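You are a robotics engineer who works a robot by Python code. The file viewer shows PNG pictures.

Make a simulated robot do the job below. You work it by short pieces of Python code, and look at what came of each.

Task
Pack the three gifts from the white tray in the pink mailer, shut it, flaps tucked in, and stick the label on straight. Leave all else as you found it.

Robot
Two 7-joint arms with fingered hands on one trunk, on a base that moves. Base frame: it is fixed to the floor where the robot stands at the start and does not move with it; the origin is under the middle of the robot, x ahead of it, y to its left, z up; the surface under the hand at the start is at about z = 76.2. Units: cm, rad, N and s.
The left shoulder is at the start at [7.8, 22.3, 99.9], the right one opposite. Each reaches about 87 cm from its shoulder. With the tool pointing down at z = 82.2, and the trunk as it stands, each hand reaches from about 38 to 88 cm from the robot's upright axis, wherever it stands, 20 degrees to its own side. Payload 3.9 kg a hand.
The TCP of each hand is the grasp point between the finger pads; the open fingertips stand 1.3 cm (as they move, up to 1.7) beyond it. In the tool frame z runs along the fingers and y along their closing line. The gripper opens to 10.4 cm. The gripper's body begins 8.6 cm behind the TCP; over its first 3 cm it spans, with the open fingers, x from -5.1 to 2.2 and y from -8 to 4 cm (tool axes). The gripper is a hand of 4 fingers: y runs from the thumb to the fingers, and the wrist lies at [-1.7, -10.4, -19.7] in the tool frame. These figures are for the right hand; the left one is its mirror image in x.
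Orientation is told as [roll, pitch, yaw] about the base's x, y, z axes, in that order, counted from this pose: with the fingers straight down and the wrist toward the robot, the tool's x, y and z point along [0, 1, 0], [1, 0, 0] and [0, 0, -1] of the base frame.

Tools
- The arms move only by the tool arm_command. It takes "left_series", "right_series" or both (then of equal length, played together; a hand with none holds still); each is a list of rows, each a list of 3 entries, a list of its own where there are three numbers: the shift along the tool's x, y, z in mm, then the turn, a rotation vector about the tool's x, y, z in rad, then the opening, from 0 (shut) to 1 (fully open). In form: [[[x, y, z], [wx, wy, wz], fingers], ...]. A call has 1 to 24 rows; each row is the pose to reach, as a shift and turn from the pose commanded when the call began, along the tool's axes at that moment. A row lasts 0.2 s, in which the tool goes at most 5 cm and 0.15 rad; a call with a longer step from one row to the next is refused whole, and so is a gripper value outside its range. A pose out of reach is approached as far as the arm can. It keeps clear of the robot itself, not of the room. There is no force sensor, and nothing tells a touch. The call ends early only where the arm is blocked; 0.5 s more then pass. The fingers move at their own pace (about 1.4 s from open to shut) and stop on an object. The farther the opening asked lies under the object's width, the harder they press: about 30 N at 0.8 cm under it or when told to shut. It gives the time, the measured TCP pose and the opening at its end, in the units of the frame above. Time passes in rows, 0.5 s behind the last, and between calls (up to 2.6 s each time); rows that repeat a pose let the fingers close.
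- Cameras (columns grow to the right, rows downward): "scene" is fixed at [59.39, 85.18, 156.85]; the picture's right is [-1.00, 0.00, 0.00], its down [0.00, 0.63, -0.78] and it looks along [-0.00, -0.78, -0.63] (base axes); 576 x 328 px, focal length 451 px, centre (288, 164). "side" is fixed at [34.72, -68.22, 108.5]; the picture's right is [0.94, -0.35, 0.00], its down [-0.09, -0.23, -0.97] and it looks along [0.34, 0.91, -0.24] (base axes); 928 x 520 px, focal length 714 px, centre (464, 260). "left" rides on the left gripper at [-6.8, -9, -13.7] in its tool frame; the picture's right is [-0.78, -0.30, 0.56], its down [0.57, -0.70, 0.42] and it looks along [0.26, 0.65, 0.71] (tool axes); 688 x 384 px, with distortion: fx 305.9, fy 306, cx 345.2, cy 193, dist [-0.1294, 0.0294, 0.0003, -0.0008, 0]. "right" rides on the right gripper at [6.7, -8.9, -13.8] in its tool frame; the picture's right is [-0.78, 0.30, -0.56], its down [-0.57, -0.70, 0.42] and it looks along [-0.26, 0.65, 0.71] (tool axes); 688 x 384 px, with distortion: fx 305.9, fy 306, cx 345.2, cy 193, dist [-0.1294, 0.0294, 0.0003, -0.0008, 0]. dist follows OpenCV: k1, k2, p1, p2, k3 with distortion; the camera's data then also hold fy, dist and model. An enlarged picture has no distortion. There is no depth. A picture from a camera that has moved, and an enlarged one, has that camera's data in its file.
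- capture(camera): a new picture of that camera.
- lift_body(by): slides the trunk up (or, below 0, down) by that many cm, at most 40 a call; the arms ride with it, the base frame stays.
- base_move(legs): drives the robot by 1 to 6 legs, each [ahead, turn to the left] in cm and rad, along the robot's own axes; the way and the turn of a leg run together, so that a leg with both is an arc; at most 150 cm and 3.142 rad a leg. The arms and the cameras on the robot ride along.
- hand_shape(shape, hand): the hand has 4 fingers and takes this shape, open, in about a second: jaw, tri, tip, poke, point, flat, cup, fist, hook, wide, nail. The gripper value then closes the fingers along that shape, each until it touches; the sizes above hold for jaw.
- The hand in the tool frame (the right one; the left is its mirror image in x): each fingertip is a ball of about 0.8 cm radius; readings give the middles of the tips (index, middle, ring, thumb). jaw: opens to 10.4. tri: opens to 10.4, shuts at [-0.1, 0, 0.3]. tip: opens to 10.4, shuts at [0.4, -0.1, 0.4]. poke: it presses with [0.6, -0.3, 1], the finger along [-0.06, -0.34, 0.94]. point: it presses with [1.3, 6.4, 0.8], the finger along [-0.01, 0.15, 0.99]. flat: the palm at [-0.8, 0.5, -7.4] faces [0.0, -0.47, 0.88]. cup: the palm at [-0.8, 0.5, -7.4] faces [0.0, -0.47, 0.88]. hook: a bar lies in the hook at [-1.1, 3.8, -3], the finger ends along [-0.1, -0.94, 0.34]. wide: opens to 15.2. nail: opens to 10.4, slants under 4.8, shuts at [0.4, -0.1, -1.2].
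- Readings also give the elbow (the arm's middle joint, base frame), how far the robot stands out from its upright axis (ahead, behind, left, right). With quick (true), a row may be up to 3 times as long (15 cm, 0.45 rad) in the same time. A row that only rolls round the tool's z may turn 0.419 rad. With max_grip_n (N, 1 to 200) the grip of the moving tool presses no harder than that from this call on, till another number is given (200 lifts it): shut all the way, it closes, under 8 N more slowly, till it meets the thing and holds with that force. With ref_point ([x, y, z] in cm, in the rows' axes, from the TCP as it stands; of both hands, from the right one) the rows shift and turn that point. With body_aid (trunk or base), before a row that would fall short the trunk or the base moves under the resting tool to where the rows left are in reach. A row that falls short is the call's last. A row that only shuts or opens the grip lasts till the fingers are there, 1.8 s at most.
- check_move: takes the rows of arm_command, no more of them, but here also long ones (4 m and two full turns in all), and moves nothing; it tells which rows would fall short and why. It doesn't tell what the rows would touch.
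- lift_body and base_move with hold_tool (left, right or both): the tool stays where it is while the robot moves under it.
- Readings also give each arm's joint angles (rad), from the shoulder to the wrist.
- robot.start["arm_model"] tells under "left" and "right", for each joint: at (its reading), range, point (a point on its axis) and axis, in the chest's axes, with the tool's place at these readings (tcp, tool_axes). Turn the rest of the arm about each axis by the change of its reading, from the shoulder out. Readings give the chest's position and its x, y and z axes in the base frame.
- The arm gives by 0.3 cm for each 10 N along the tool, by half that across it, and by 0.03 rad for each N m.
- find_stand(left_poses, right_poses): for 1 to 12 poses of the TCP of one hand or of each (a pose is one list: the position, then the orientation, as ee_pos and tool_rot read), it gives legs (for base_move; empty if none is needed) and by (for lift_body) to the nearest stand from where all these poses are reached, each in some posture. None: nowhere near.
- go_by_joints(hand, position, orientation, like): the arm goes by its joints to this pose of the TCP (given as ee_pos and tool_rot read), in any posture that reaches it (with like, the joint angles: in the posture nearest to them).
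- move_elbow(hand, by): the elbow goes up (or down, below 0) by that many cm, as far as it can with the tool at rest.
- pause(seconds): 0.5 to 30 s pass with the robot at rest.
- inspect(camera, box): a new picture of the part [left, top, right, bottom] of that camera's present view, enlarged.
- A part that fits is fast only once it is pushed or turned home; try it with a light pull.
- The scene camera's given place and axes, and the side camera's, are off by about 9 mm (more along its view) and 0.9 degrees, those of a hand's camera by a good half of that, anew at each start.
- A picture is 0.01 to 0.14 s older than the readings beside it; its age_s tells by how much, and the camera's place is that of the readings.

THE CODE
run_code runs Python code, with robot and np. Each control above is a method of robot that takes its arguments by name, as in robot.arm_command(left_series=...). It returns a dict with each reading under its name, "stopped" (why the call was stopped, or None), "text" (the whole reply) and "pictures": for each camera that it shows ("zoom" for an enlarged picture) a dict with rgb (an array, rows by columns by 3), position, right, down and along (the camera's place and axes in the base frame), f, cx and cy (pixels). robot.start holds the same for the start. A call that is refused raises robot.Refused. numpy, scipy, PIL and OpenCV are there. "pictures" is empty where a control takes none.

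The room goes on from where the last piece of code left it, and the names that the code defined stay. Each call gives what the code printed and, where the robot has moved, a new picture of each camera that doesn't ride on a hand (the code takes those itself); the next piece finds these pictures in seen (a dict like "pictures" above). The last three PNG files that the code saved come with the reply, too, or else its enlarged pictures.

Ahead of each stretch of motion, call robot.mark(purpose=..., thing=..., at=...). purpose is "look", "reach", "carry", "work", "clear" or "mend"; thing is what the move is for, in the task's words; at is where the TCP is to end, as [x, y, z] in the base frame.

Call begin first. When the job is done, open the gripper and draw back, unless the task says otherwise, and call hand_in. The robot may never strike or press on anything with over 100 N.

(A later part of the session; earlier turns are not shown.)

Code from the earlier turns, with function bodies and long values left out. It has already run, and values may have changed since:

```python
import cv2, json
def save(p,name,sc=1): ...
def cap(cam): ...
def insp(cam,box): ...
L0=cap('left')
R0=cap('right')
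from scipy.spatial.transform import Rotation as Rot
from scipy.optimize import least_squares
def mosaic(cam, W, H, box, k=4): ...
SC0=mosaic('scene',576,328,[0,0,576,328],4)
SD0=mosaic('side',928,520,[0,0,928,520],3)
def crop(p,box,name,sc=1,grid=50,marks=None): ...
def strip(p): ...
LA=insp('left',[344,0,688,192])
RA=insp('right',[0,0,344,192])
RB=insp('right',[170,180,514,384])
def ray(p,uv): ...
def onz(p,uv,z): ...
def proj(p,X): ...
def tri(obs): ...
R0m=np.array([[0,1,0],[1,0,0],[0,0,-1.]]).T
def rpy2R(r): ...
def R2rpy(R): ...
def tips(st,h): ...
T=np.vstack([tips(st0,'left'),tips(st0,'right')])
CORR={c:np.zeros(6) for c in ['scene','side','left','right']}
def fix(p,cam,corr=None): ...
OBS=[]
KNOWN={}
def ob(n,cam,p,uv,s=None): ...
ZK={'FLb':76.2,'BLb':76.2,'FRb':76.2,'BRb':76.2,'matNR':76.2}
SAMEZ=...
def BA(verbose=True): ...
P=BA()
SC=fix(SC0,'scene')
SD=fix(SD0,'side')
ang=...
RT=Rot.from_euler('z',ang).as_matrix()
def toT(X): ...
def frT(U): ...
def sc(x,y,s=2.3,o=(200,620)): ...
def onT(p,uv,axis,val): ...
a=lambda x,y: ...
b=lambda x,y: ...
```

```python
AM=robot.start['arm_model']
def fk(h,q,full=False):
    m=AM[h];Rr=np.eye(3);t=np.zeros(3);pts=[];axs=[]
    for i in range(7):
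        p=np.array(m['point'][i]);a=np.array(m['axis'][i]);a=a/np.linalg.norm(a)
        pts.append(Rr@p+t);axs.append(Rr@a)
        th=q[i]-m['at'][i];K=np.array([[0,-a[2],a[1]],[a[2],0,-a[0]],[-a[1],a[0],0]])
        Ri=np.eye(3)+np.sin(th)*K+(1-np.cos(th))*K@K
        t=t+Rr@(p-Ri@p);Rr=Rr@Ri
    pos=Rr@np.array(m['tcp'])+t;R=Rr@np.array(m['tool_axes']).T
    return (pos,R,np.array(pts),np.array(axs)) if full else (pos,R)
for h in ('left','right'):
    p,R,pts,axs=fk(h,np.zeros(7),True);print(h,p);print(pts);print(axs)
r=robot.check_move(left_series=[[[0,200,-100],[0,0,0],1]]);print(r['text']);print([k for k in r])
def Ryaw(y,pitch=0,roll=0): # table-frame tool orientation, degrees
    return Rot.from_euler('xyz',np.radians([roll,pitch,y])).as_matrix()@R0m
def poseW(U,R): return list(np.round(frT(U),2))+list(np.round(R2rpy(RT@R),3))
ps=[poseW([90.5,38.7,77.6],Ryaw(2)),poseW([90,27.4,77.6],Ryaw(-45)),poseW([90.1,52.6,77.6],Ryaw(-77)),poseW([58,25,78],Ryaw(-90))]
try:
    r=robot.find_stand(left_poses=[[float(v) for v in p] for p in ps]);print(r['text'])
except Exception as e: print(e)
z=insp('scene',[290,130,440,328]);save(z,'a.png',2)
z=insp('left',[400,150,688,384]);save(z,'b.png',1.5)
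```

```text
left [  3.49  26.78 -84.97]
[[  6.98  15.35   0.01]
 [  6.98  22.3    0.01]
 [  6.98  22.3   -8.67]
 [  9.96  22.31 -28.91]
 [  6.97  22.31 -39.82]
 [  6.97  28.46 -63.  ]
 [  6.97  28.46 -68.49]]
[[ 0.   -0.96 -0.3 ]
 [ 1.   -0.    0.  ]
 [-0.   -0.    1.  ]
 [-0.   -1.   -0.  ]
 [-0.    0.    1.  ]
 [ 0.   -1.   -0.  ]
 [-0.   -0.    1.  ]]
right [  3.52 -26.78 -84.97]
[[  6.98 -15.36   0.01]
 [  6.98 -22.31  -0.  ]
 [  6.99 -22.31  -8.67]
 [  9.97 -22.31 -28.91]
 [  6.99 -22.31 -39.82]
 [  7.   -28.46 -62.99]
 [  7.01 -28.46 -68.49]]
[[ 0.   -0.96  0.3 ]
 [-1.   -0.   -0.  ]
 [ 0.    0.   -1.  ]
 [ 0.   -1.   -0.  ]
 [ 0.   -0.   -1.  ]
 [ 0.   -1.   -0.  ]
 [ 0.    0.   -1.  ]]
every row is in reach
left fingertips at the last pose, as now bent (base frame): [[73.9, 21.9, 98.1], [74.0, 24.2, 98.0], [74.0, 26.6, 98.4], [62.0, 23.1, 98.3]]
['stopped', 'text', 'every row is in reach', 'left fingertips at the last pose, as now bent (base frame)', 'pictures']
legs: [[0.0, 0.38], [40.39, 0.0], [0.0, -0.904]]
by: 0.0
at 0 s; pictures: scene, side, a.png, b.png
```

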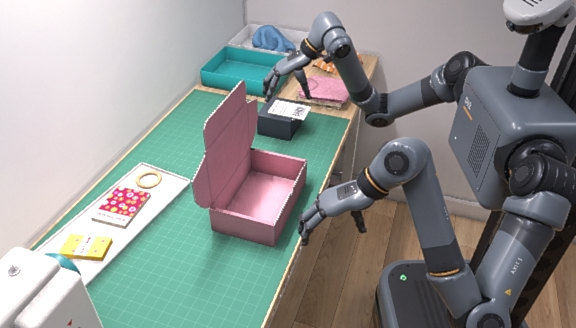

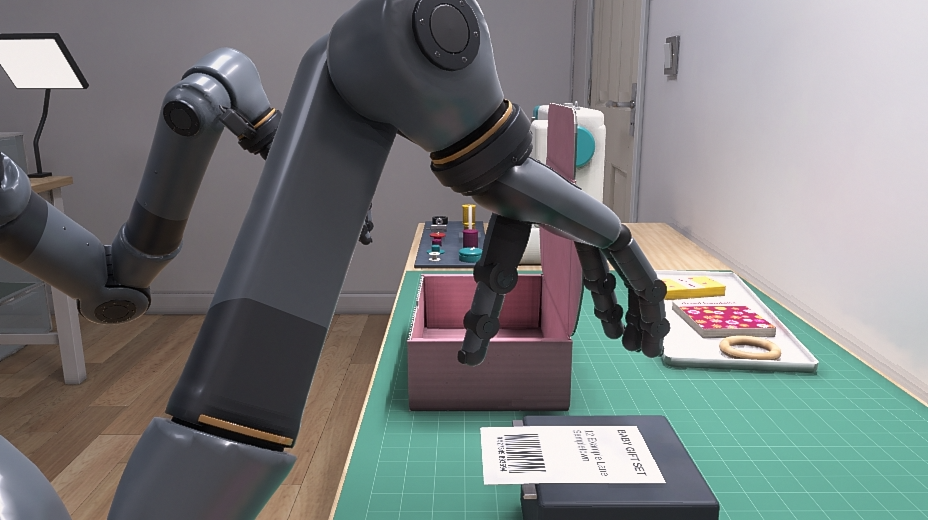

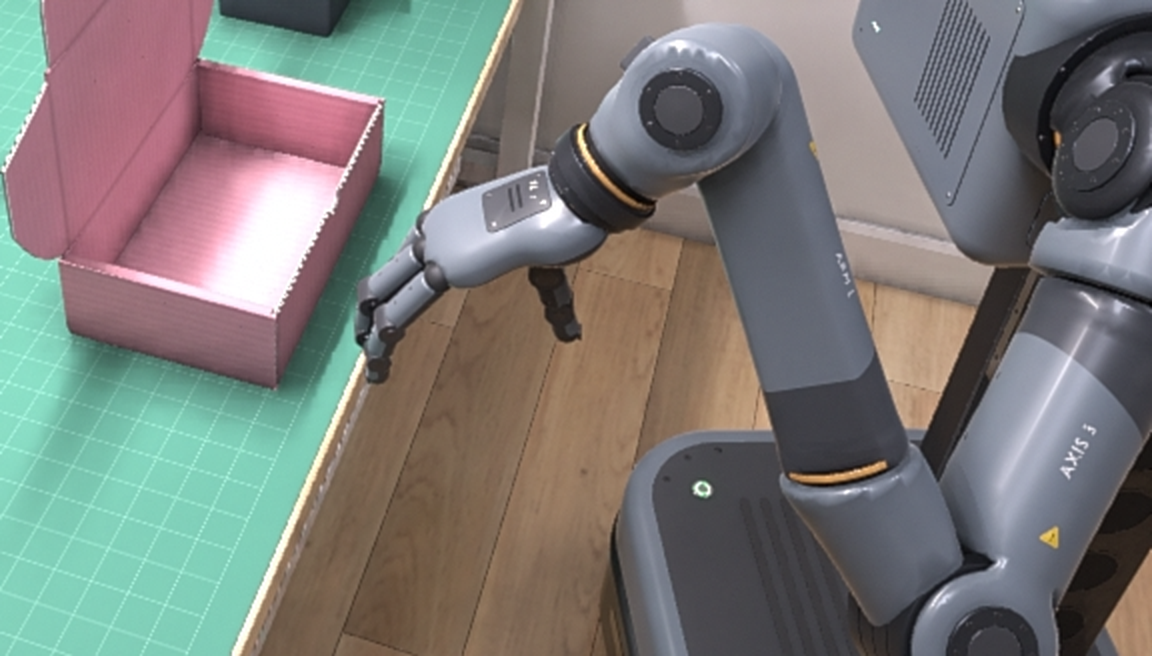

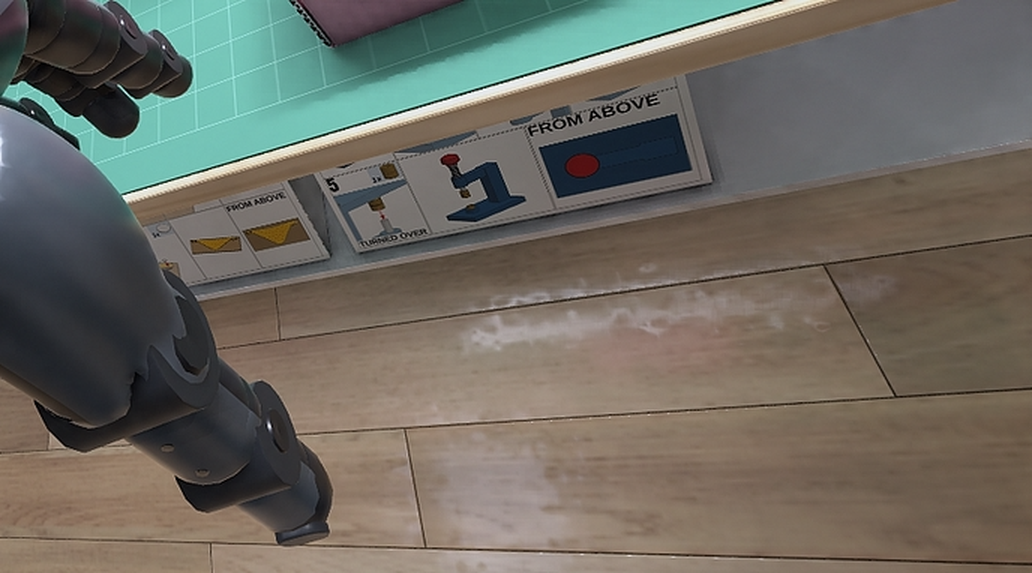

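```python
def undist(p,uv):
    K=np.array([[p['f'],0,p['cx']],[0,p['f'],p['cy']],[0,0,1]])
    return cv2.undistortPoints(np.array([[uv]],float),K,p['dist'],P=K)[0,0]
_ray=ray
def ray(p,uv):
    if 'dist' in p: uv=undist(p,uv)
    return _ray(p,uv)
Lf=fix(L0,'left')
for zz in (10,20,30,50): print(zz,onT(Lf,(500,238),2,zz),onT(SC,(1197,1020),2,zz))
LO={h:np.array(AM[h]['range'])[:,0] for h in AM};HI={h:np.array(AM[h]['range'])[:,1] for h in AM}
def jac(h,q):
    p,R,pts,axs=fk(h,q,True)
    return p,R,pts,np.vstack([np.cross(axs,p-pts).T/30,axs.T])
def ik(h,p,R,q0,it=40,bias=None,mar=0.0):
    q=np.array(q0,float)
    for k in range(it):
        pp,RR,pts,J=jac(h,q)
        e=np.r_[(p-pp)/30,Rot.from_matrix(R@RR.T).as_rotvec()]
        if np.linalg.norm(e)<2e-4 and (bias is None or k>3): break
        n=np.linalg.norm(e)
        if n>0.4:e=e*0.4/n
        W=np.ones(7)
        for _ in range(3):
            Jw=J*W
            dq=W*(Jw.T@np.linalg.solve(Jw@Jw.T+1e-4*np.eye(6),e))
            if bias is not None and k<3:
                N=np.eye(7)-np.linalg.pinv(J)@J;dq=dq+W*(N@bias(q))
            bad=((q+dq<LO[h]+mar)&(dq<0))|((q+dq>HI[h]-mar)&(dq>0))
            bad&=(np.minimum(q-LO[h],HI[h]-q)<mar+1e-3)
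            if not (bad&(W>0)).any():break
            W[bad]=0
        q=np.clip(q+dq,LO[h]+mar,HI[h]-mar)
    pp,RR=fk(h,q)
    return q,np.linalg.norm(p-pp)+30*np.linalg.norm(Rot.from_matrix(R@RR.T).as_rotvec())
def standT(u,v,hd,z): return np.array([u,v,z],float),Rot.from_euler('z',hd,degrees=True).as_matrix()
OBST={'table':([44.6,-72,70],[105,140,76.2]),'lid':([66,14,83],[66.6,36.3,105.7]),'flaps':([66,7.6,84],[66.6,42.7,97.5]),
 'front':([50.2,12.9,76],[50.6,37.6,83.8]),'wl':([50.2,36.6,76],[66.3,37.6,83.8]),'wr':([50.2,12.9,76],[66.3,13.9,83.8]),'back':([66,12.9,76],[66.3,37.6,83.8]),
 'sew':([68,68,76],[85,110,106]),'wall':([105,-80,0],[110,140,200]),'disp':([60,-14.5,76],[72.5,-3,83.7])}
def spheres(h,q,S):
    p,R,pts,axs=fk(h,q,True);sp=[]
    def seg(a,b,r,n,nm):
        for t in np.linspace(0,1,n): sp.append((a+(b-a)*t,r,nm))
    seg(pts[2],pts[3],5.2,5,'upper');seg(pts[3],pts[4],5.2,3,'elbow');seg(pts[4],pts[5]-axs[4]*0+(-1 if h=='left' else -1)*0,5.0,6,'fore')
    wf=pts[4]+axs[4]*((pts[5]-pts[4])@axs[4]);seg(pts[4],wf,4.6,6,'fore')
    sp.append((pts[5],5.2,'wrist'));sp.append((pts[6],4.8,'wrist'))
    s=1 if h=='right' else -1
    for c,r,nm in [([6.7,-8.9,-14.5],2.5,'cam'),([-1.3,-3,-11],3.8,'palm'),([-1.3,1,-8.5],3.3,'palm'),([0,-5,-7],1.8,'thumb')]:
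        sp.append((p+R@(np.array(c)*[s,1,1]),r,nm))
    return [(S[0]+S[1]@c,r,nm) for c,r,nm in sp]
def clear(h,q,S,obst=None):
    sp=spheres(h,q,S);C=np.array([s[0] for s in sp]);r=np.array([s[1] for s in sp]);best=(99,'','')
    for n,(a,b) in (OBST if obst is None else obst).items():
        d=np.linalg.norm(C-np.clip(C,a,b),axis=1)-r;i=d.argmin()
        if d[i]<best[0]:best=(round(float(d[i]),1),sp[i][2],n)
    return best
def swivels(h,S,U,R,q0):
    p=S[1].T@(np.array(U,float)-S[0]);Rc=S[1].T@R
    q,e=ik(h,p,Rc,q0,80)
    if e>0.05: return []
    out=[q]
    for sg in (1,-1):
        qq=q.copy();prev=None
        for k in range(22):
            J=jac(h,qq)[3];n=np.linalg.svd(J)[2][-1]
            if prev is None: n=n*sg*np.sign(n[2])
            elif n@prev<0:n=-n
            prev=n;q2,e=ik(h,p,Rc,np.clip(qq+0.15*n,LO[h],HI[h]),10)
            if e>0.05 or np.linalg.norm(q2-qq)<0.04:break
            qq=q2;out=out+[qq] if sg>0 else [qq]+out
    return out
qL0=np.array(AM['left']['at']);qR0=np.array(AM['right']['at'])
KP={'band':([90.5,38.7,77.6],Ryaw(2)),'ring':([90,27.4,77.6],Ryaw(-40)),'clothA':([90.1,52.6,77.6],Ryaw(13)),'clothB':([90.1,52.6,77.6],Ryaw(-77)),'pass':([64,54,88],Ryaw(-35)),'front':([55,42,89],Ryaw(-70)),'place':([58,25,78],Ryaw(-90))}
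for st in [(20,35,0,112),(24,35,0,115),(24,35,-10,118),(22,40,-15,118),(24,30,-10,120),(20,42,-25,118)]:
    S=standT(*st);print(st)
    for n,(U,R) in KP.items():
        qs=swivels('left',S,U,R,[0.6,0.6,0,1.8,0.5,-1.5,0.4])
        ok=[(toz:=S[0]+S[1]@fk('left',q,True)[2][3],clear('left',q,S)) for q in qs]
        good=[o for o in ok if o[1][0]>1.0]
        print('  ',n,len(qs),len(good),(good[0][0],good[-1][0]) if good else (max([o[1] for o in ok]) if ok else None), 'q4',round(qs[0][3],2) if qs else '')
```

```text
10 [63.9  36.61 10.  ] [ 59.22 -15.05  10.  ]
20 [60.36 35.83 20.  ] [56.96 -7.12 20.  ]
30 [56.83 35.06 30.  ] [54.71  0.81 30.  ]
50 [49.77 33.51 50.  ] [50.2  16.68 50.  ]
(20, 35, 0, 112)
   band 31 10 (array([ 57.07,  52.72, 120.82]), array([ 57.09,  63.41, 110.05])) q4 1.36
   ring 32 6 (array([ 57.68,  51.87, 115.32]), array([ 57.89,  56.36, 110.32])) q4 0.93
   clothA 34 20 (array([ 56.54,  61.97, 121.91]), array([45.81, 53.26, 89.61])) q4 1.5
   clothB 39 15 (array([ 55.18,  56.6 , 100.85]), array([ 57.47,  56.02, 107.79])) q4 0.57
   pass 14 14 (array([29.83, 79.21, 93.11]), array([33.85, 46.25, 85.95])) q4 2.51
   front 0 0 None q4 
   place 32 32 (array([ 56.9 ,  61.33, 120.96]), array([28.11, 44.47, 85.95])) q4 2.02
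(24, 35, 0, 115)
   band 31 15 (array([ 61.26,  53.9 , 123.58]), array([ 57.52,  66.07, 103.74])) q4 1.48
   ring 31 15 (array([ 61.7 ,  52.36, 119.33]), array([ 60.18,  60.35, 106.81])) q4 1.19
   clothA 32 16 (array([ 60.22,  64.53, 123.7 ]), array([45.74, 53.01, 90.01])) q4 1.62
   clothB 41 15 (array([55.11, 55.96, 97.42]), array([ 59.94,  49.42, 108.57])) q4 0.93
   pass 3 3 (array([30.91, 49.79, 86.93]), array([31.98, 46.  , 88.25])) q4 2.51
   front 0 0 None q4 
   place 33 33 (array([ 61.48,  61.22, 120.95]), array([27.01, 44.15, 89.37])) q4 2.03
(24, 35, -10, 118)
   band 32 15 (array([ 65.29,  55.64, 125.01]), array([ 57.67,  66.38, 102.48])) q4 1.59
   ring 32 16 (array([ 65.72,  54.46, 120.82]), array([ 61.23,  61.7 , 105.27])) q4 1.3
   clothA 33 13 (array([ 62.55,  67.51, 123.6 ]), array([45.58, 54.21, 90.93])) q4 1.71
   clothB 42 16 (array([55.01, 56.25, 96.48]), array([ 62.34,  45.75, 109.53])) q4 1.11
   pass 0 0 None q4 
   front 0 0 None q4 
   place 33 28 (array([ 64.03,  64.29, 116.85]), array([26.32, 44.02, 92.72])) q4 2.08
(22, 40, -15, 118)
   band 32 13 (array([ 64.9 ,  55.88, 124.72]), array([ 57.86,  66.74, 101.13])) q4 1.53
   ring 33 17 (array([ 65.1 ,  54.44, 120.46]), array([ 61.02,  61.82, 104.18])) q4 1.21
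   clothA 33 13 (array([ 63.45,  68.45, 123.64]), array([45.46, 52.81, 91.77])) q4 1.69
   clothB 42 14 (array([55.21, 55.71, 97.16]), array([ 61.33,  47.6 , 109.73])) q4 1.13
   pass 0 0 None q4 
   front 0 0 None q4 
   place 32 22 (array([ 62.66,  67.77, 110.88]), array([27.84, 48.34, 92.1 ])) q4 1.98
(24, 30, -10, 120)
   band 32 14 (array([ 65.06,  55.18, 125.05]), array([ 57.41,  64.83, 107.07])) q4 1.58
   ring 33 15 (array([ 65.42,  54.01, 120.87]), array([ 60.37,  60.06, 107.74])) q4 1.33
   clothA 35 17 (array([ 61.09,  65.51, 123.66]), array([45.15, 52.87, 92.83])) q4 1.65
   clothB 41 18 (array([55.01, 56.07, 99.21]), array([ 63.42,  45.37, 111.15])) q4 0.98
   pass 0 0 None q4 
   front 0 0 None q4 
   place 33 33 (array([ 63.3 ,  61.46, 120.35]), array([25.19, 39.41, 94.92])) q4 2.12
(20, 42, -25, 118)
   band 34 11 (array([ 66.14,  58.06, 123.99]), array([ 58.36,  67.18, 100.86])) q4 1.59
   ring 35 18 (array([ 66.29,  55.09, 120.79]), array([ 60.69,  61.97, 102.12])) q4 1.29
   clothA 35 11 (array([51.54, 72.65, 97.47]), array([45.55, 52.94, 91.21])) q4 1.74
   clothB 44 15 (array([54.96, 56.83, 95.77]), array([ 62.11,  46.27, 109.71])) q4 1.19
   pass 0 0 None q4 
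   front 0 0 None q4 
   place 32 20 (array([ 61.63,  69.08, 107.35]), array([28.24, 49.18, 91.79])) q4 2.03
at 0 s; pictures: none, as the robot has not moved
```

```python
from scipy.interpolate import PchipInterpolator, CubicSpline
from scipy.spatial.transform import Slerp, RotationSpline
def dense(wps,n=300):
    # wps: list of (U,R,open) in table frame
    U=np.array([w[0] for w in wps],float);Rs=Rot.from_matrix([w[1] for w in wps]);g=np.array([w[2] for w in wps],float)
    d=[0]
    for i in range(1,len(wps)):
        d.append(d[-1]+max(1e-3,np.hypot(np.linalg.norm(U[i]-U[i-1]),20*(Rs[i]*Rs[i-1].inv()).magnitude()),3*abs(g[i]-g[i-1])))
    d=np.array(d)/d[-1]
    rv=(Rs*Rs[len(wps)//2].inv()).as_rotvec()
    f=PchipInterpolator(d,np.c_[U,rv,g]) if len(wps)>2 else (lambda s:np.outer(1-s,np.r_[U[0],rv[0],g[0]])+np.outer(s,np.r_[U[1],rv[1],g[1]]))
    def F(s):
        y=f(np.atleast_1d(s));return y[:,:3],(Rot.from_rotvec(y[:,3:6])*Rs[len(wps)//2]),np.clip(y[:,6],0,1)
    return F
def sample(wps,vmax=3.6,wmax=0.125,n=None,ease=(True,True)):
    F=dense(wps);s=np.linspace(0,1,400);U,R,g=F(s)
    c=np.maximum(np.maximum(np.linalg.norm(np.diff(U,axis=0),axis=1)/vmax,(R[1:]*R[:-1].inv()).magnitude()/wmax),np.abs(np.diff(g))/0.14)+1e-9
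    C=np.r_[0,np.cumsum(c)]
    ramp=min(2.5,max(0.5,C[-1]/2))
    if n is None: n=int(np.ceil(C[-1]+ramp*0.5*(ease[0]+ease[1])))
    n=max(n,1);t=np.linspace(0,n,2001);v=np.ones_like(t)
    if ease[0]: v=np.minimum(v,t/ramp)
    if ease[1]: v=np.minimum(v,(n-t)/ramp)
    X=np.cumsum(v);X=(X-X[0])/(X[-1]-X[0])*C[-1]
    ss=np.interp(np.interp(np.arange(1,n+1),t,X),C,s);U,R,g=F(ss)
    return [(U[i],R[i].as_matrix(),float(g[i])) for i in range(n)]
def sim(h,path,S,q,show=True,bias=None,obst=None):
    out=[]
    for U,R,g in path:
        q,e=ik(h,S[1].T@(U-S[0]),S[1].T@R,q,bias=bias)
        el=S[0]+S[1]@fk(h,q,True)[2][3]
        out.append((q,e))
        if show: print(U,'el',el,'q',q,'e%.1f'%e,clear(h,q,S,obst))
    return q
S=standT(22.5,29,0,119.7)
p,R=fk('left',qL0);U0=S[0]+S[1]@p
pa=sample([(U0,S[1]@R,1),([86,47,90],Ryaw(2),1),([90.5,39.5,83],Ryaw(2),1),([90.5,39.5,77.7],Ryaw(2),1)])
q=sim('left',pa,S,qL0)
pb=sample([([90.5,39.5,77.7],Ryaw(2),1),([89.5,41,82],Ryaw(2),1),([77,54,86],Ryaw(-5),1),([65,55,87.5],Ryaw(-45),1),([57.5,45,88],Ryaw(-85),1),([58,28,87],Ryaw(-90),1),([58.3,25.2,83],Ryaw(-90),1),([58.3,25.2,77.7],Ryaw(-90),1)])
print();q=sim('left',pb,S,q)
```

```text
[ 70.96  52.12 107.86] el [ 43.63  68.17 100.35] q [ 0.4   0.68 -0.09  2.44  0.63 -1.99  0.69] e0.0 (13.4, 'fore', 'sew')
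[ 72.33  52.06 106.4 ] el [ 43.27  68.2  100.14] q [ 0.39  0.68 -0.13  2.4   0.59 -1.93  0.68] e0.0 (12.8, 'fore', 'sew')
[ 74.47  51.82 104.08] el [43.   68.07 99.86] q [ 0.38  0.68 -0.18  2.32  0.54 -1.84  0.67] e0.0 (11.8, 'fore', 'sew')
[ 76.67  51.37 101.62] el [43.06 67.73 99.61] q [ 0.38  0.67 -0.24  2.24  0.49 -1.75  0.67] e0.0 (10.5, 'fore', 'sew')
[78.81 50.74 99.15] el [43.39 67.17 99.38] q [ 0.39  0.65 -0.3   2.15  0.45 -1.67  0.68] e0.0 (9.0, 'cam', 'lid')
[80.88 49.93 96.68] el [43.94 66.42 99.16] q [ 0.41  0.63 -0.36  2.06  0.41 -1.59  0.68] e0.0 (7.8, 'cam', 'lid')
[82.87 48.96 94.19] el [44.64 65.49 98.96] q [ 0.44  0.6  -0.41  1.96  0.37 -1.52  0.69] e0.0 (6.6, 'fore', 'lid')
[84.77 47.83 91.7 ] el [45.45 64.38 98.8 ] q [ 0.46  0.57 -0.46  1.85  0.33 -1.45  0.7 ] e0.0 (5.3, 'fore', 'lid')
[86.57 46.47 89.26] el [46.38 63.07 98.7 ] q [ 0.5   0.52 -0.51  1.74  0.3  -1.38  0.72] e0.0 (4.1, 'fore', 'flaps')
[88.16 44.15 87.51] el [47.69 61.25 98.77] q [ 0.55  0.47 -0.56  1.63  0.27 -1.33  0.74] e0.0 (1.8, 'fore', 'flaps')
[89.52 41.58 85.88] el [48.93 59.25 98.94] q [ 0.6   0.41 -0.61  1.52  0.24 -1.28  0.78] e0.0 (0.1, 'fore', 'flaps')
[90.47 39.56 83.51] el [49.62 57.5  98.94] q [ 0.63  0.35 -0.65  1.41  0.21 -1.22  0.81] e0.0 (-1.4, 'fore', 'flaps')
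[90.5  39.5  80.35] el [49.19 57.03 98.44] q [ 0.61  0.34 -0.68  1.33  0.18 -1.14  0.82] e0.0 (-1.9, 'fore', 'flaps')
[90.5  39.5  78.36] el [48.98 56.67 98.16] q [ 0.6   0.32 -0.69  1.28  0.17 -1.09  0.84] e0.0 (-1.9, 'fore', 'flaps')
[90.5 39.5 77.7] el [48.92 56.54 98.08] q [ 0.6   0.32 -0.7   1.26  0.16 -1.07  0.84] e0.0 (-2.0, 'fore', 'flaps')

[90.41 39.66 78.38] el [48.88 56.82 98.12] q [ 0.6   0.33 -0.69  1.29  0.17 -1.09  0.83] e0.0 (-2.0, 'fore', 'flaps')
[90.07 40.2  80.39] el [48.73 57.65 98.23] q [ 0.59  0.35 -0.67  1.36  0.18 -1.14  0.82] e0.0 (-2.2, 'fore', 'flaps')
[88.8  41.99 82.71] el [47.73 59.54 98.07] q [ 0.55  0.41 -0.63  1.5   0.21 -1.21  0.79] e0.0 (-1.8, 'fore', 'flaps')
[86.86 44.69 83.78] el [45.82 61.95 97.72] q [ 0.48  0.48 -0.59  1.63  0.24 -1.25  0.75] e0.0 (-0.2, 'fore', 'flaps')
[84.78 47.39 84.47] el [43.63 64.28 97.56] q [ 0.4   0.56 -0.54  1.75  0.28 -1.26  0.72] e0.0 (1.1, 'fore', 'flaps')
[82.53 50.01 85.01] el [41.19 66.49 97.65] q [ 0.31  0.63 -0.49  1.85  0.32 -1.26  0.67] e0.0 (2.4, 'fore', 'flaps')
[80.03 52.39 85.48] el [38.47 68.57 97.99] q [ 0.22  0.7  -0.43  1.96  0.37 -1.25  0.63] e0.0 (3.5, 'cam', 'flaps')
[77.02 54.   86.  ] el [35.42 70.41 98.57] q [ 0.11  0.77 -0.37  2.07  0.43 -1.23  0.58] e0.0 (3.7, 'cam', 'flaps')
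[73.85 54.42 86.5 ] el [32.51 72.11 99.64] q [ 0.01  0.83 -0.32  2.18  0.51 -1.19  0.49] e0.0 (5.5, 'cam', 'flaps')
[71.61 54.65 86.81] el [ 30.53  73.51 100.99] q [-0.07  0.9  -0.27  2.25  0.62 -1.14  0.37] e0.0 (5.1, 'wrist', 'sew')
[69.73 54.8  87.03] el [ 29.02  74.67 102.45] q [-0.13  0.96 -0.21  2.29  0.74 -1.09  0.25] e0.0 (4.8, 'wrist', 'sew')
[68.03 54.91 87.22] el [ 27.85  75.67 103.95] q [-0.19  1.02 -0.16  2.33  0.87 -1.05  0.11] e0.0 (4.6, 'wrist', 'sew')
[66.42 54.98 87.38] el [ 26.93  76.49 105.42] q [-0.24  1.07 -0.11  2.35  1.   -1.02 -0.04] e0.0 (4.7, 'wrist', 'sew')
[64.83 54.99 87.51] el [ 26.19  77.13 106.76] q [-0.28  1.11 -0.06  2.37  1.14 -1.01 -0.19] e0.0 (4.9, 'wrist', 'sew')
[63.31 54.53 87.63] el [ 25.82  77.54 107.71] q [-0.31  1.14 -0.03  2.38  1.25 -1.02 -0.32] e0.0 (5.4, 'wrist', 'sew')
[61.88 53.55 87.73] el [ 25.86  77.8  108.29] q [-0.31  1.16 -0.02  2.4   1.33 -1.04 -0.44] e0.0 (5.8, 'wrist', 'sew')
[60.52 52.18 87.82] el [ 26.26  77.98 108.6 ] q [-0.3   1.18 -0.03  2.43  1.39 -1.06 -0.53] e0.0 (6.4, 'wrist', 'sew')
[59.24 50.38 87.9 ] el [ 27.1   78.08 108.66] q [-0.26  1.19 -0.08  2.45  1.43 -1.09 -0.61] e0.0 (5.5, 'palm', 'flaps')
[58.06 47.93 87.97] el [ 28.59  78.02 108.32] q [-0.18  1.19 -0.16  2.48  1.45 -1.12 -0.65] e0.0 (4.6, 'palm', 'flaps')
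[57.5  44.53 88.  ] el [ 31.08  77.47 107.18] q [-0.06  1.16 -0.31  2.49  1.4  -1.15 -0.62] e0.0 (3.9, 'palm', 'flaps')
[57.55 41.04 87.94] el [ 33.67  76.31 105.47] q [ 0.06  1.09 -0.45  2.49  1.31 -1.17 -0.54] e0.0 (3.8, 'palm', 'flaps')
[57.63 37.55 87.83] el [ 36.19  74.65 103.63] q [ 0.17  1.01 -0.58  2.48  1.21 -1.2  -0.46] e0.0 (3.5, 'palm', 'flaps')
[57.74 34.07 87.64] el [ 38.59  72.56 101.92] q [ 0.26  0.91 -0.7   2.45  1.13 -1.23 -0.39] e0.0 (3.3, 'palm', 'lid')
[57.87 30.6  87.36] el [ 40.79  70.14 100.43] q [ 0.34  0.81 -0.8   2.4   1.05 -1.25 -0.33] e0.0 (1.8, 'wrist', 'lid')
[58.06 27.24 86.62] el [42.56 67.57 99.17] q [ 0.39  0.71 -0.88  2.33  0.97 -1.25 -0.28] e0.0 (1.2, 'wrist', 'lid')
[58.28 25.32 83.77] el [42.73 65.96 98.1 ] q [ 0.4   0.65 -0.95  2.25  0.9  -1.21 -0.3 ] e0.0 (0.8, 'wrist', 'lid')
[58.3  25.2  80.47] el [41.9  65.68 97.46] q [ 0.37  0.64 -0.99  2.18  0.87 -1.14 -0.34] e0.0 (0.8, 'wrist', 'lid')
[58.3  25.2  78.39] el [41.42 65.48 97.09] q [ 0.35  0.63 -1.02  2.13  0.85 -1.1  -0.37] e0.0 (0.8, 'wrist', 'lid')
[58.3 25.2 77.7] el [41.27 65.4  96.97] q [ 0.35  0.62 -1.02  2.11  0.84 -1.09 -0.38] e0.0 (0.8, 'wrist', 'lid')
at 0 s; pictures: none, as the robot has not moved
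```

```python
ST=dict(robot.start);CMD={}
def upd(r,show=True):
    global ST
    for k in r:
        if k not in('pictures',): ST[k]=r[k]
    if show: status()
    return r
def cur(h): return toT(ST[h+'_ee_pos']),RT.T@rpy2R(ST[h+'_tool_rot'])
def curS(): return toT(ST['chest position']),RT.T@np.array(ST['chest axes']).T
def tipsT(h): return toT(tips(ST,h))
def status():
    b=ST['robot x, y, heading']
    print('t',ST['t'],'stopped',ST['stopped'],'base',toT([b[0],b[1],0])[:2],round(np.degrees(b[2]-ang),1),'chest z',ST['chest position'][2])
    for h in('left','right'):
        U,R=cur(h);print(' ',h,U,'rpy',np.degrees(R2rpy(R)),'open',ST[h+'_opening'],'el',toT(ST[h+'_elbow']),'q',np.array(ST[h+'_joint angles']))
def mark(purpose,thing,U): robot.mark(purpose=purpose,thing=thing,at=[round(float(v),1) for v in frT(U)])
b0=toT([-0.08,0.09,0]);h0=0.003-ang
th=np.radians(68);du,dv=22.5-b0[0],29-b0[1]
s,rr=np.linalg.solve([[np.cos(th),np.sin(th)],[np.sin(th),1-np.cos(th)]],[du,dv])
legs=[[0,float(th-h0)],[float(s),0],[float(rr*th),float(-th)]];print(legs)
mark('reach','gifts in the white tray',[70.5,52,110])
r=upd(robot.lift_body(by=22))
r=upd(robot.base_move(legs=legs));print(r['text'])
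```

```text
[[0, 0.827969235744836], [20.30417491597845, 0], [19.20080168960556, -1.1868238913561442]]
t 3.2 stopped None base [-0.11  0.06] 20.6 chest z 121.4
  left [ 37.07  38.47 110.31] rpy [-0.06  0.   20.39] open 10.4 el [  6.61  43.99 102.26] q [ 0.42  0.68 -0.08  2.45  0.65 -2.01  0.7 ]
  right [ 62.07  -5.18 112.39] rpy [ 0.    0.   20.39] open 10.37 el [ 37.08 -22.43 103.35] q [ 0.62  0.5   0.    2.1   0.48 -2.    0.41]
t 10.4 stopped None base [23.   28.76] -1.6 chest z 121.49
  left [ 71.73  50.02 110.43] rpy [ 0.06  0.   -1.56] open 10.4 el [ 45.49  66.93 101.96] q [ 0.42  0.68 -0.08  2.45  0.65 -2.01  0.7 ]
  right [ 78.61   0.26 112.34] rpy [ 0.06 -0.06 -1.44] open 10.37 el [ 49.4   -5.8  103.14] q [ 0.62  0.5   0.01  2.1   0.48 -2.    0.41]
t: 10.4
left_ee_pos: [84.66, 21.9, 110.43]
left_tool_rot: [0.001, 0.0, -0.383]
left_opening: 10.4
left_shape: jaw
left_fingertips: [[-1.11, 5.94, 0.28], [1.14, 5.96, 0.41], [3.48, 5.97, -0.03], [0.01, -5.92, 0.07]]
left_joint angles: [0.417, 0.675, -0.079, 2.452, 0.646, -2.014, 0.696]
left_elbow: [65.96, 46.89, 101.96]
right_ee_pos: [73.78, -27.14, 112.34]
right_tool_rot: [0.001, -0.001, -0.381]
right_opening: 10.37
right_shape: jaw
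right_fingertips: [[1.15, 5.98, 0.31], [-1.11, 6.01, 0.42], [-3.46, 6.0, -0.02], [0.05, -6.0, 0.08]]
right_joint angles: [0.62, 0.497, 0.005, 2.101, 0.483, -2.004, 0.405]
right_elbow: [44.28, -22.65, 103.14]
trunk travel left (down, up): [-66.8, 27.2]
robot x, y, heading: [31.58, 18.95, -0.383]
stands out: [64.0, 24.3, 46.5, 41.0]
chest position: [31.54, 18.55, 121.49]
chest axes: [[0.9277, -0.3734, -0.0004], [0.3734, 0.9277, 0.0003], [0.0002, -0.0004, 1.0]]
at 10 s; pictures: scene, side
```

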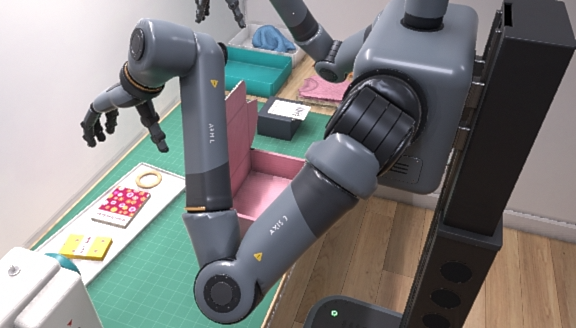

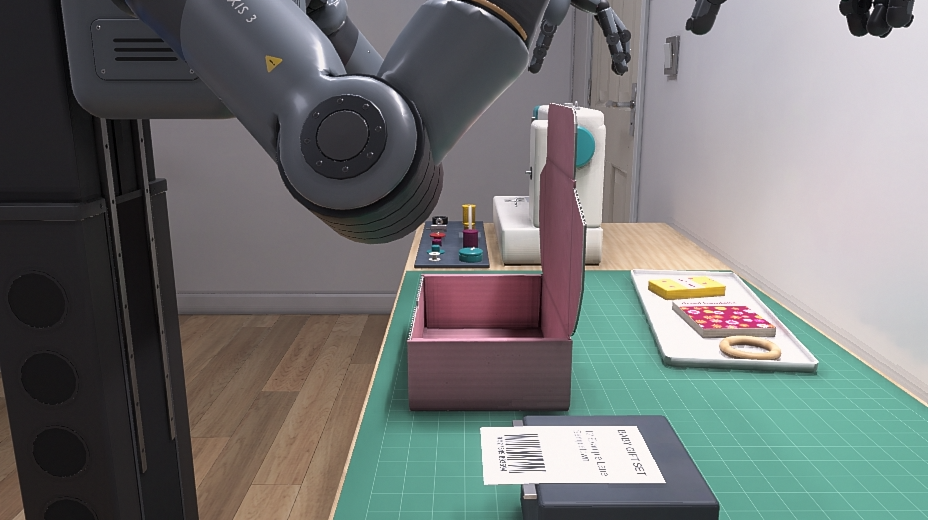

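```python
T=np.vstack([tips(ST,'left'),tips(ST,'right')])
z1=insp('scene',[70,80,190,160]);z2=insp('side',[510,0,928,100])
crop(z1,[0,0,576,328],'a.png',2,marks=proj(fix(z1,'scene'),T));crop(z2,[0,0,928,520],'b.png',1.5,marks=proj(fix(z2,'side'),T))
L1=cap('left')
W=lambda *n:[P[k] for k in n]
pts=np.array(W('b1','b2','b3','b4','w1','w4')+[frT(x) for x in ([85.96,48.76,78.14],[84.68,54.19,78.14],[89.97,27.43,77.25])])
crop(L1,[0,0,688,384],'c.png',2,marks=proj(fix(L1,'left'),pts))
```

```text
at 10 s; pictures: a.png, b.png, c.png
```

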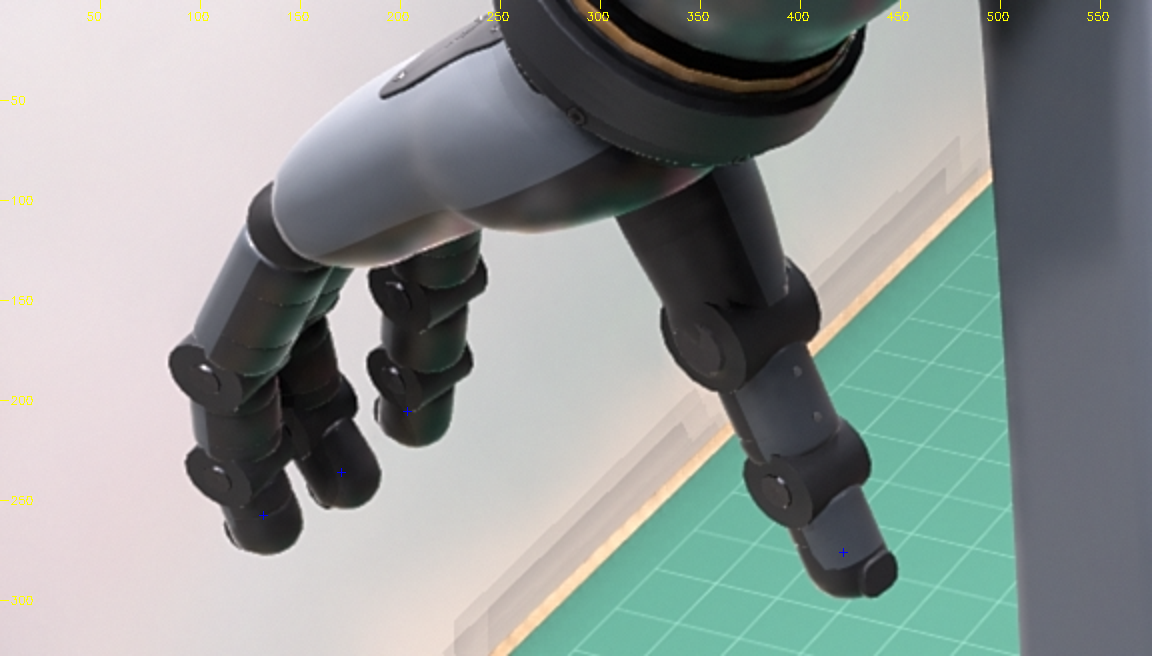

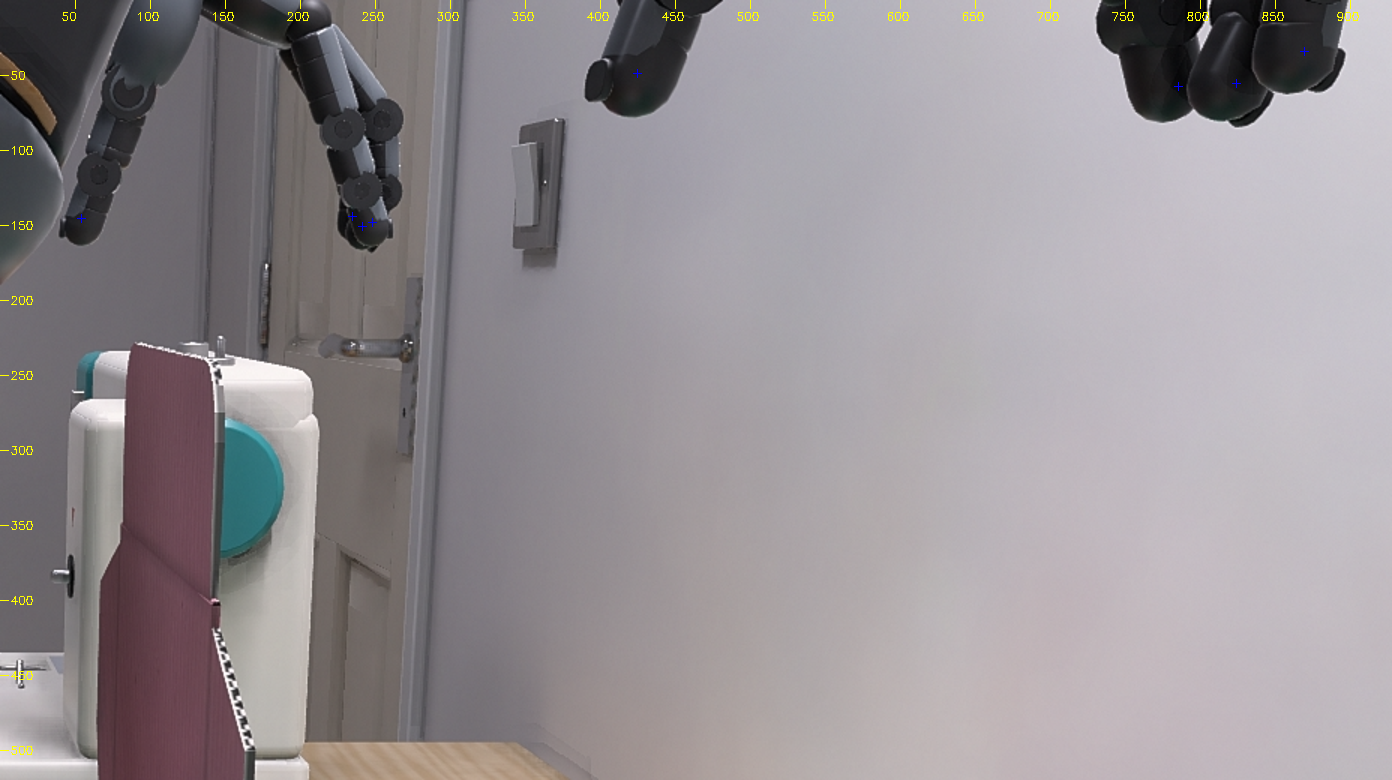

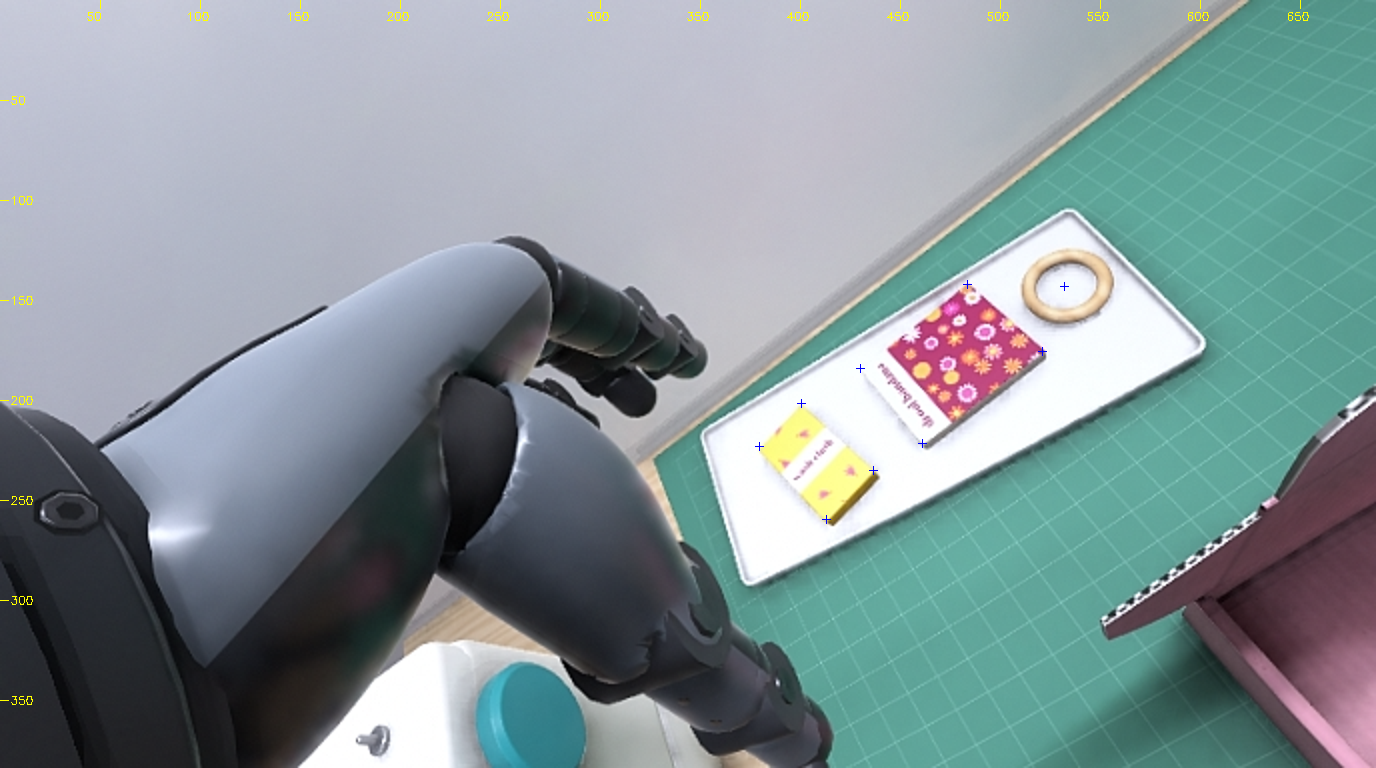

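```python
for i,n in enumerate(['Li','Lm','Lr','Lt','Ri','Rm','Rr','Rt']): KNOWN[n+'1']=(T[i],np.array([.1,.1,.1]))
for n,uv in dict(Lr1=(265,517),Lm1=(343,471),Li1=(415,410),Lt1=(846,553)).items(): ob(n,'scene',z1,np.array(uv)/2,3)
for n,uv in dict(Lt1=(83,223),Rt1=(634,71),Ri1=(1163,83),Rm1=(1226,82),Rr1=(1294,52),Li1=(370,227)).items(): ob(n,'side',z2,np.array(uv)/1.5,2.5)
LT=insp('left',[350,100,610,300])
crop(LT,[0,0,688,384],'c.png',2.2,marks=proj(fix(LT,'left'),pts))
mark('reach','bandana gift',[90.5,38.7,77.7])
r=upd(robot.hand_shape(shape='wide',hand='left'));print(r['left_fingertips'])
```

```text
t 11.3 stopped None base [22.99 28.76] -1.6 chest z 121.49
  left [ 71.71  50.04 110.44] rpy [ 0.06  0.   -1.56] open 15.01 el [ 45.49  66.93 101.96] q [ 0.42  0.68 -0.08  2.45  0.65 -2.01  0.7 ]
  right [ 78.57   0.28 112.36] rpy [ 0.06 -0.06 -1.44] open 10.37 el [ 49.4   -5.8  103.14] q [ 0.62  0.5   0.01  2.1   0.48 -2.    0.41]
[[-1.49, 8.28, -1.43], [1.0, 8.25, -1.24], [3.62, 8.0, -1.27], [0.01, -8.32, -1.29]]
at 11 s; pictures: scene, side, c.png
```

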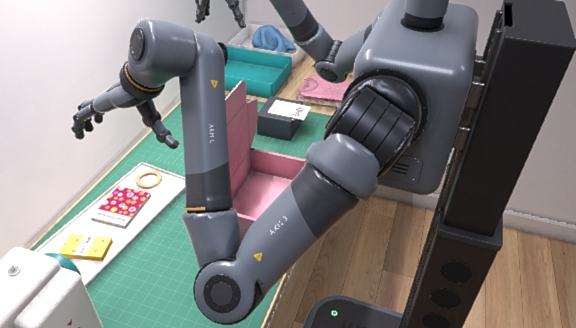

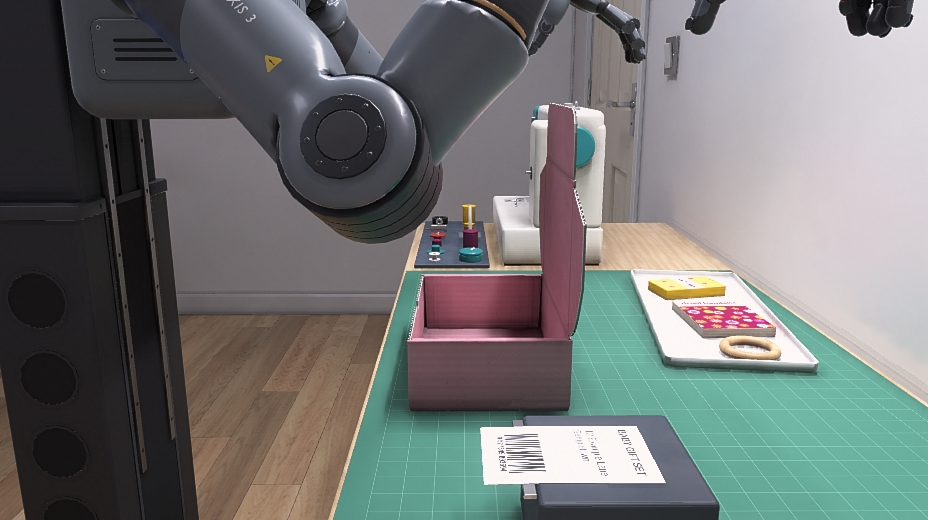

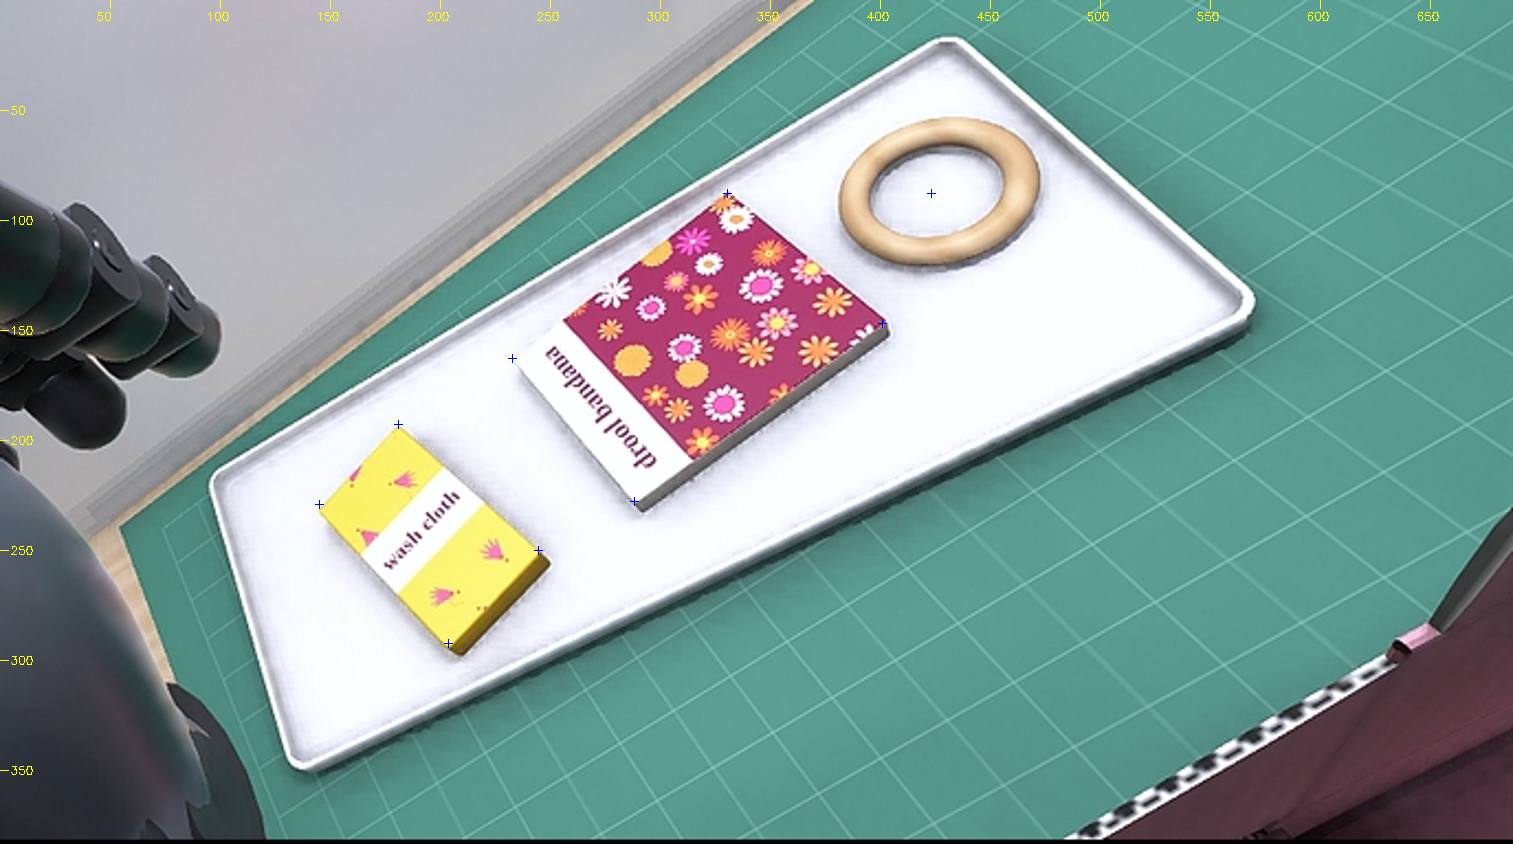

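```python
for n,uv in dict(b1=(728,195),b2=(884,325),b3=(637,505),b5=(563,321),b6=(690,459),w1=(400,427),w2=(541,553),w3=(452,648),w4=(320,511),ring=(939,190)).items(): ob(n,'left',LT,np.array(uv)/2.2)
ob('w2','scene',SC0,sc(567,762));ob('w3','scene',SC0,sc(473,938));ob('ring','scene',SC0,sc(908,225));ob('ring','side',SD0,(2250,1044))
SAMEZ[3]=['w1','w2','w3','w4']
P=BA()
for n in ['b1','b2','b3','b4','b2b','w1','w2','w3','w4','ring','FLt','FRt','BLt','BRt','FLb','labNL','labNR','labFL','labFR']: print(n,toT(P[n]))
LTf=fix(LT,'left');print('tray',[onT(LTf,np.array(q)/2.2,2,77.3) for q in [(935,45),(220,475),(310,762),(1240,318)]])
def getcmd(h):
    if h not in CMD: U,R=cur(h);CMD[h]=(U,R,None)
    return CMD[h]
def rows(h,path):
    U0,R0,_=getcmd(h)
    return [[[round(float(v),2) for v in R0.T@(U-U0)*10],[round(float(v),4) for v in Rot.from_matrix(R0.T@R).as_rotvec()],round(float(g),3)] for U,R,g in path]
def play(left=None,right=None,show=True,**kw):
    n=len(left if left is not None else right);r=None
    nch=int(np.ceil(n/24));sz=int(np.ceil(n/nch))
    for i in range(0,n,sz):
        a={};pp={}
        for h,pth in(('left',left),('right',right)):
            if pth is not None: pp[h]=pth[i:i+sz];a[h+'_series']=rows(h,pp[h])
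        r=robot.arm_command(**a,**kw);upd(r,False)
        bad=False
        for h in pp:
            U,R=cur(h);e=np.linalg.norm(U-pp[h][-1][0]);er=Rot.from_matrix(R.T@pp[h][-1][1]).magnitude()
            CMD[h]=pp[h][-1]
            if r['stopped'] or e>1.0: bad=True
            if show: print(h,'err',U-pp[h][-1][0],round(er,3))
        if bad:
            print('!!',r['text'][:600])
            if r['stopped']:
                for h in pp: U,R=cur(h);CMD[h]=(U,R,pp[h][-1][2])
            break
    if show: status()
    return r
def here(h,g=None):
    U,R,g0=getcmd(h);return (U,R,g0 if g is None else g)
CMD.clear()
pa=sample([here('left',1.0),([85,48,92],Ryaw(2),0.72)])
sim('left',pa,curS(),np.array(ST['left_joint angles']),show=False)
r=play(left=pa);print(r['left_fingertips'])
print(clear('left',np.array(ST['left_joint angles']),curS()))
```

```text
cost 16.030527879923934 [('Rt', 'side', array([-2.8, -0.7])), ('b1', 'side', array([ 0.4, -3.1])), ('w4', 'side', array([-3.7,  1. ]))]
scene [-0.48  0.41 -1.08] [-0.04  1.44  0.07]
side [-0.67  0.59 -0.89] [ 0.06 -0.16  0.24]
left [-0.96 -0.11  0.19] [0.19 0.02 0.28]
right [ 0.71  0.43 -0.44] [-0.63  0.06  0.1 ]
b1 [95.45 33.   77.87]
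b2 [86.08 32.68 77.89]
b3 [85.52 44.42 77.89]
b4 [94.93 44.84 77.89]
b2b [86.1  32.55 76.65]
w1 [95.53 51.05 78.13]
w2 [85.98 48.8  78.12]
w3 [84.63 54.23 78.12]
w4 [94.32 56.56 78.12]
ring [89.95 27.28 77.27]
FLt [50.25 37.6  83.79]
FRt [50.26 12.93 83.78]
BLt [66.26 37.57 83.77]
BRt [66.32 12.8  83.76]
FLb [50.33 37.39 76.27]
labNL [56.91 -5.1  83.7 ]
labNR [ 56.93 -12.71  83.69]
labFL [68.32 -5.05 83.71]
labFR [ 68.35 -12.66  83.7 ]
tray [array([95.84, 22.66, 77.3 ]), array([100.46,  60.81,  77.3 ]), array([84.17, 62.68, 77.3 ]), array([79.3 , 24.69, 77.3 ])]
left err [-0.26  0.07 -0.32] 0.006
t 13.6 stopped None base [22.99 28.76] -1.6 chest z 121.5
  left [84.74 48.07 91.68] rpy [-0.11  0.06  1.71] open 11.09 el [ 45.28  65.39 101.1 ] q [ 0.4   0.65 -0.46  1.89  0.36 -1.39  0.74]
  right [ 78.57   0.28 112.36] rpy [ 0.06 -0.06 -1.44] open 10.37 el [ 49.4   -5.8  103.14] q [ 0.62  0.5   0.    2.1   0.48 -2.    0.41]
[[-1.29, 6.13, 0.12], [1.09, 6.33, 0.16], [3.45, 6.2, -0.12], [-0.13, -6.35, -0.07]]
(5.7, 'fore', 'lid')
at 14 s; pictures: scene, side
```

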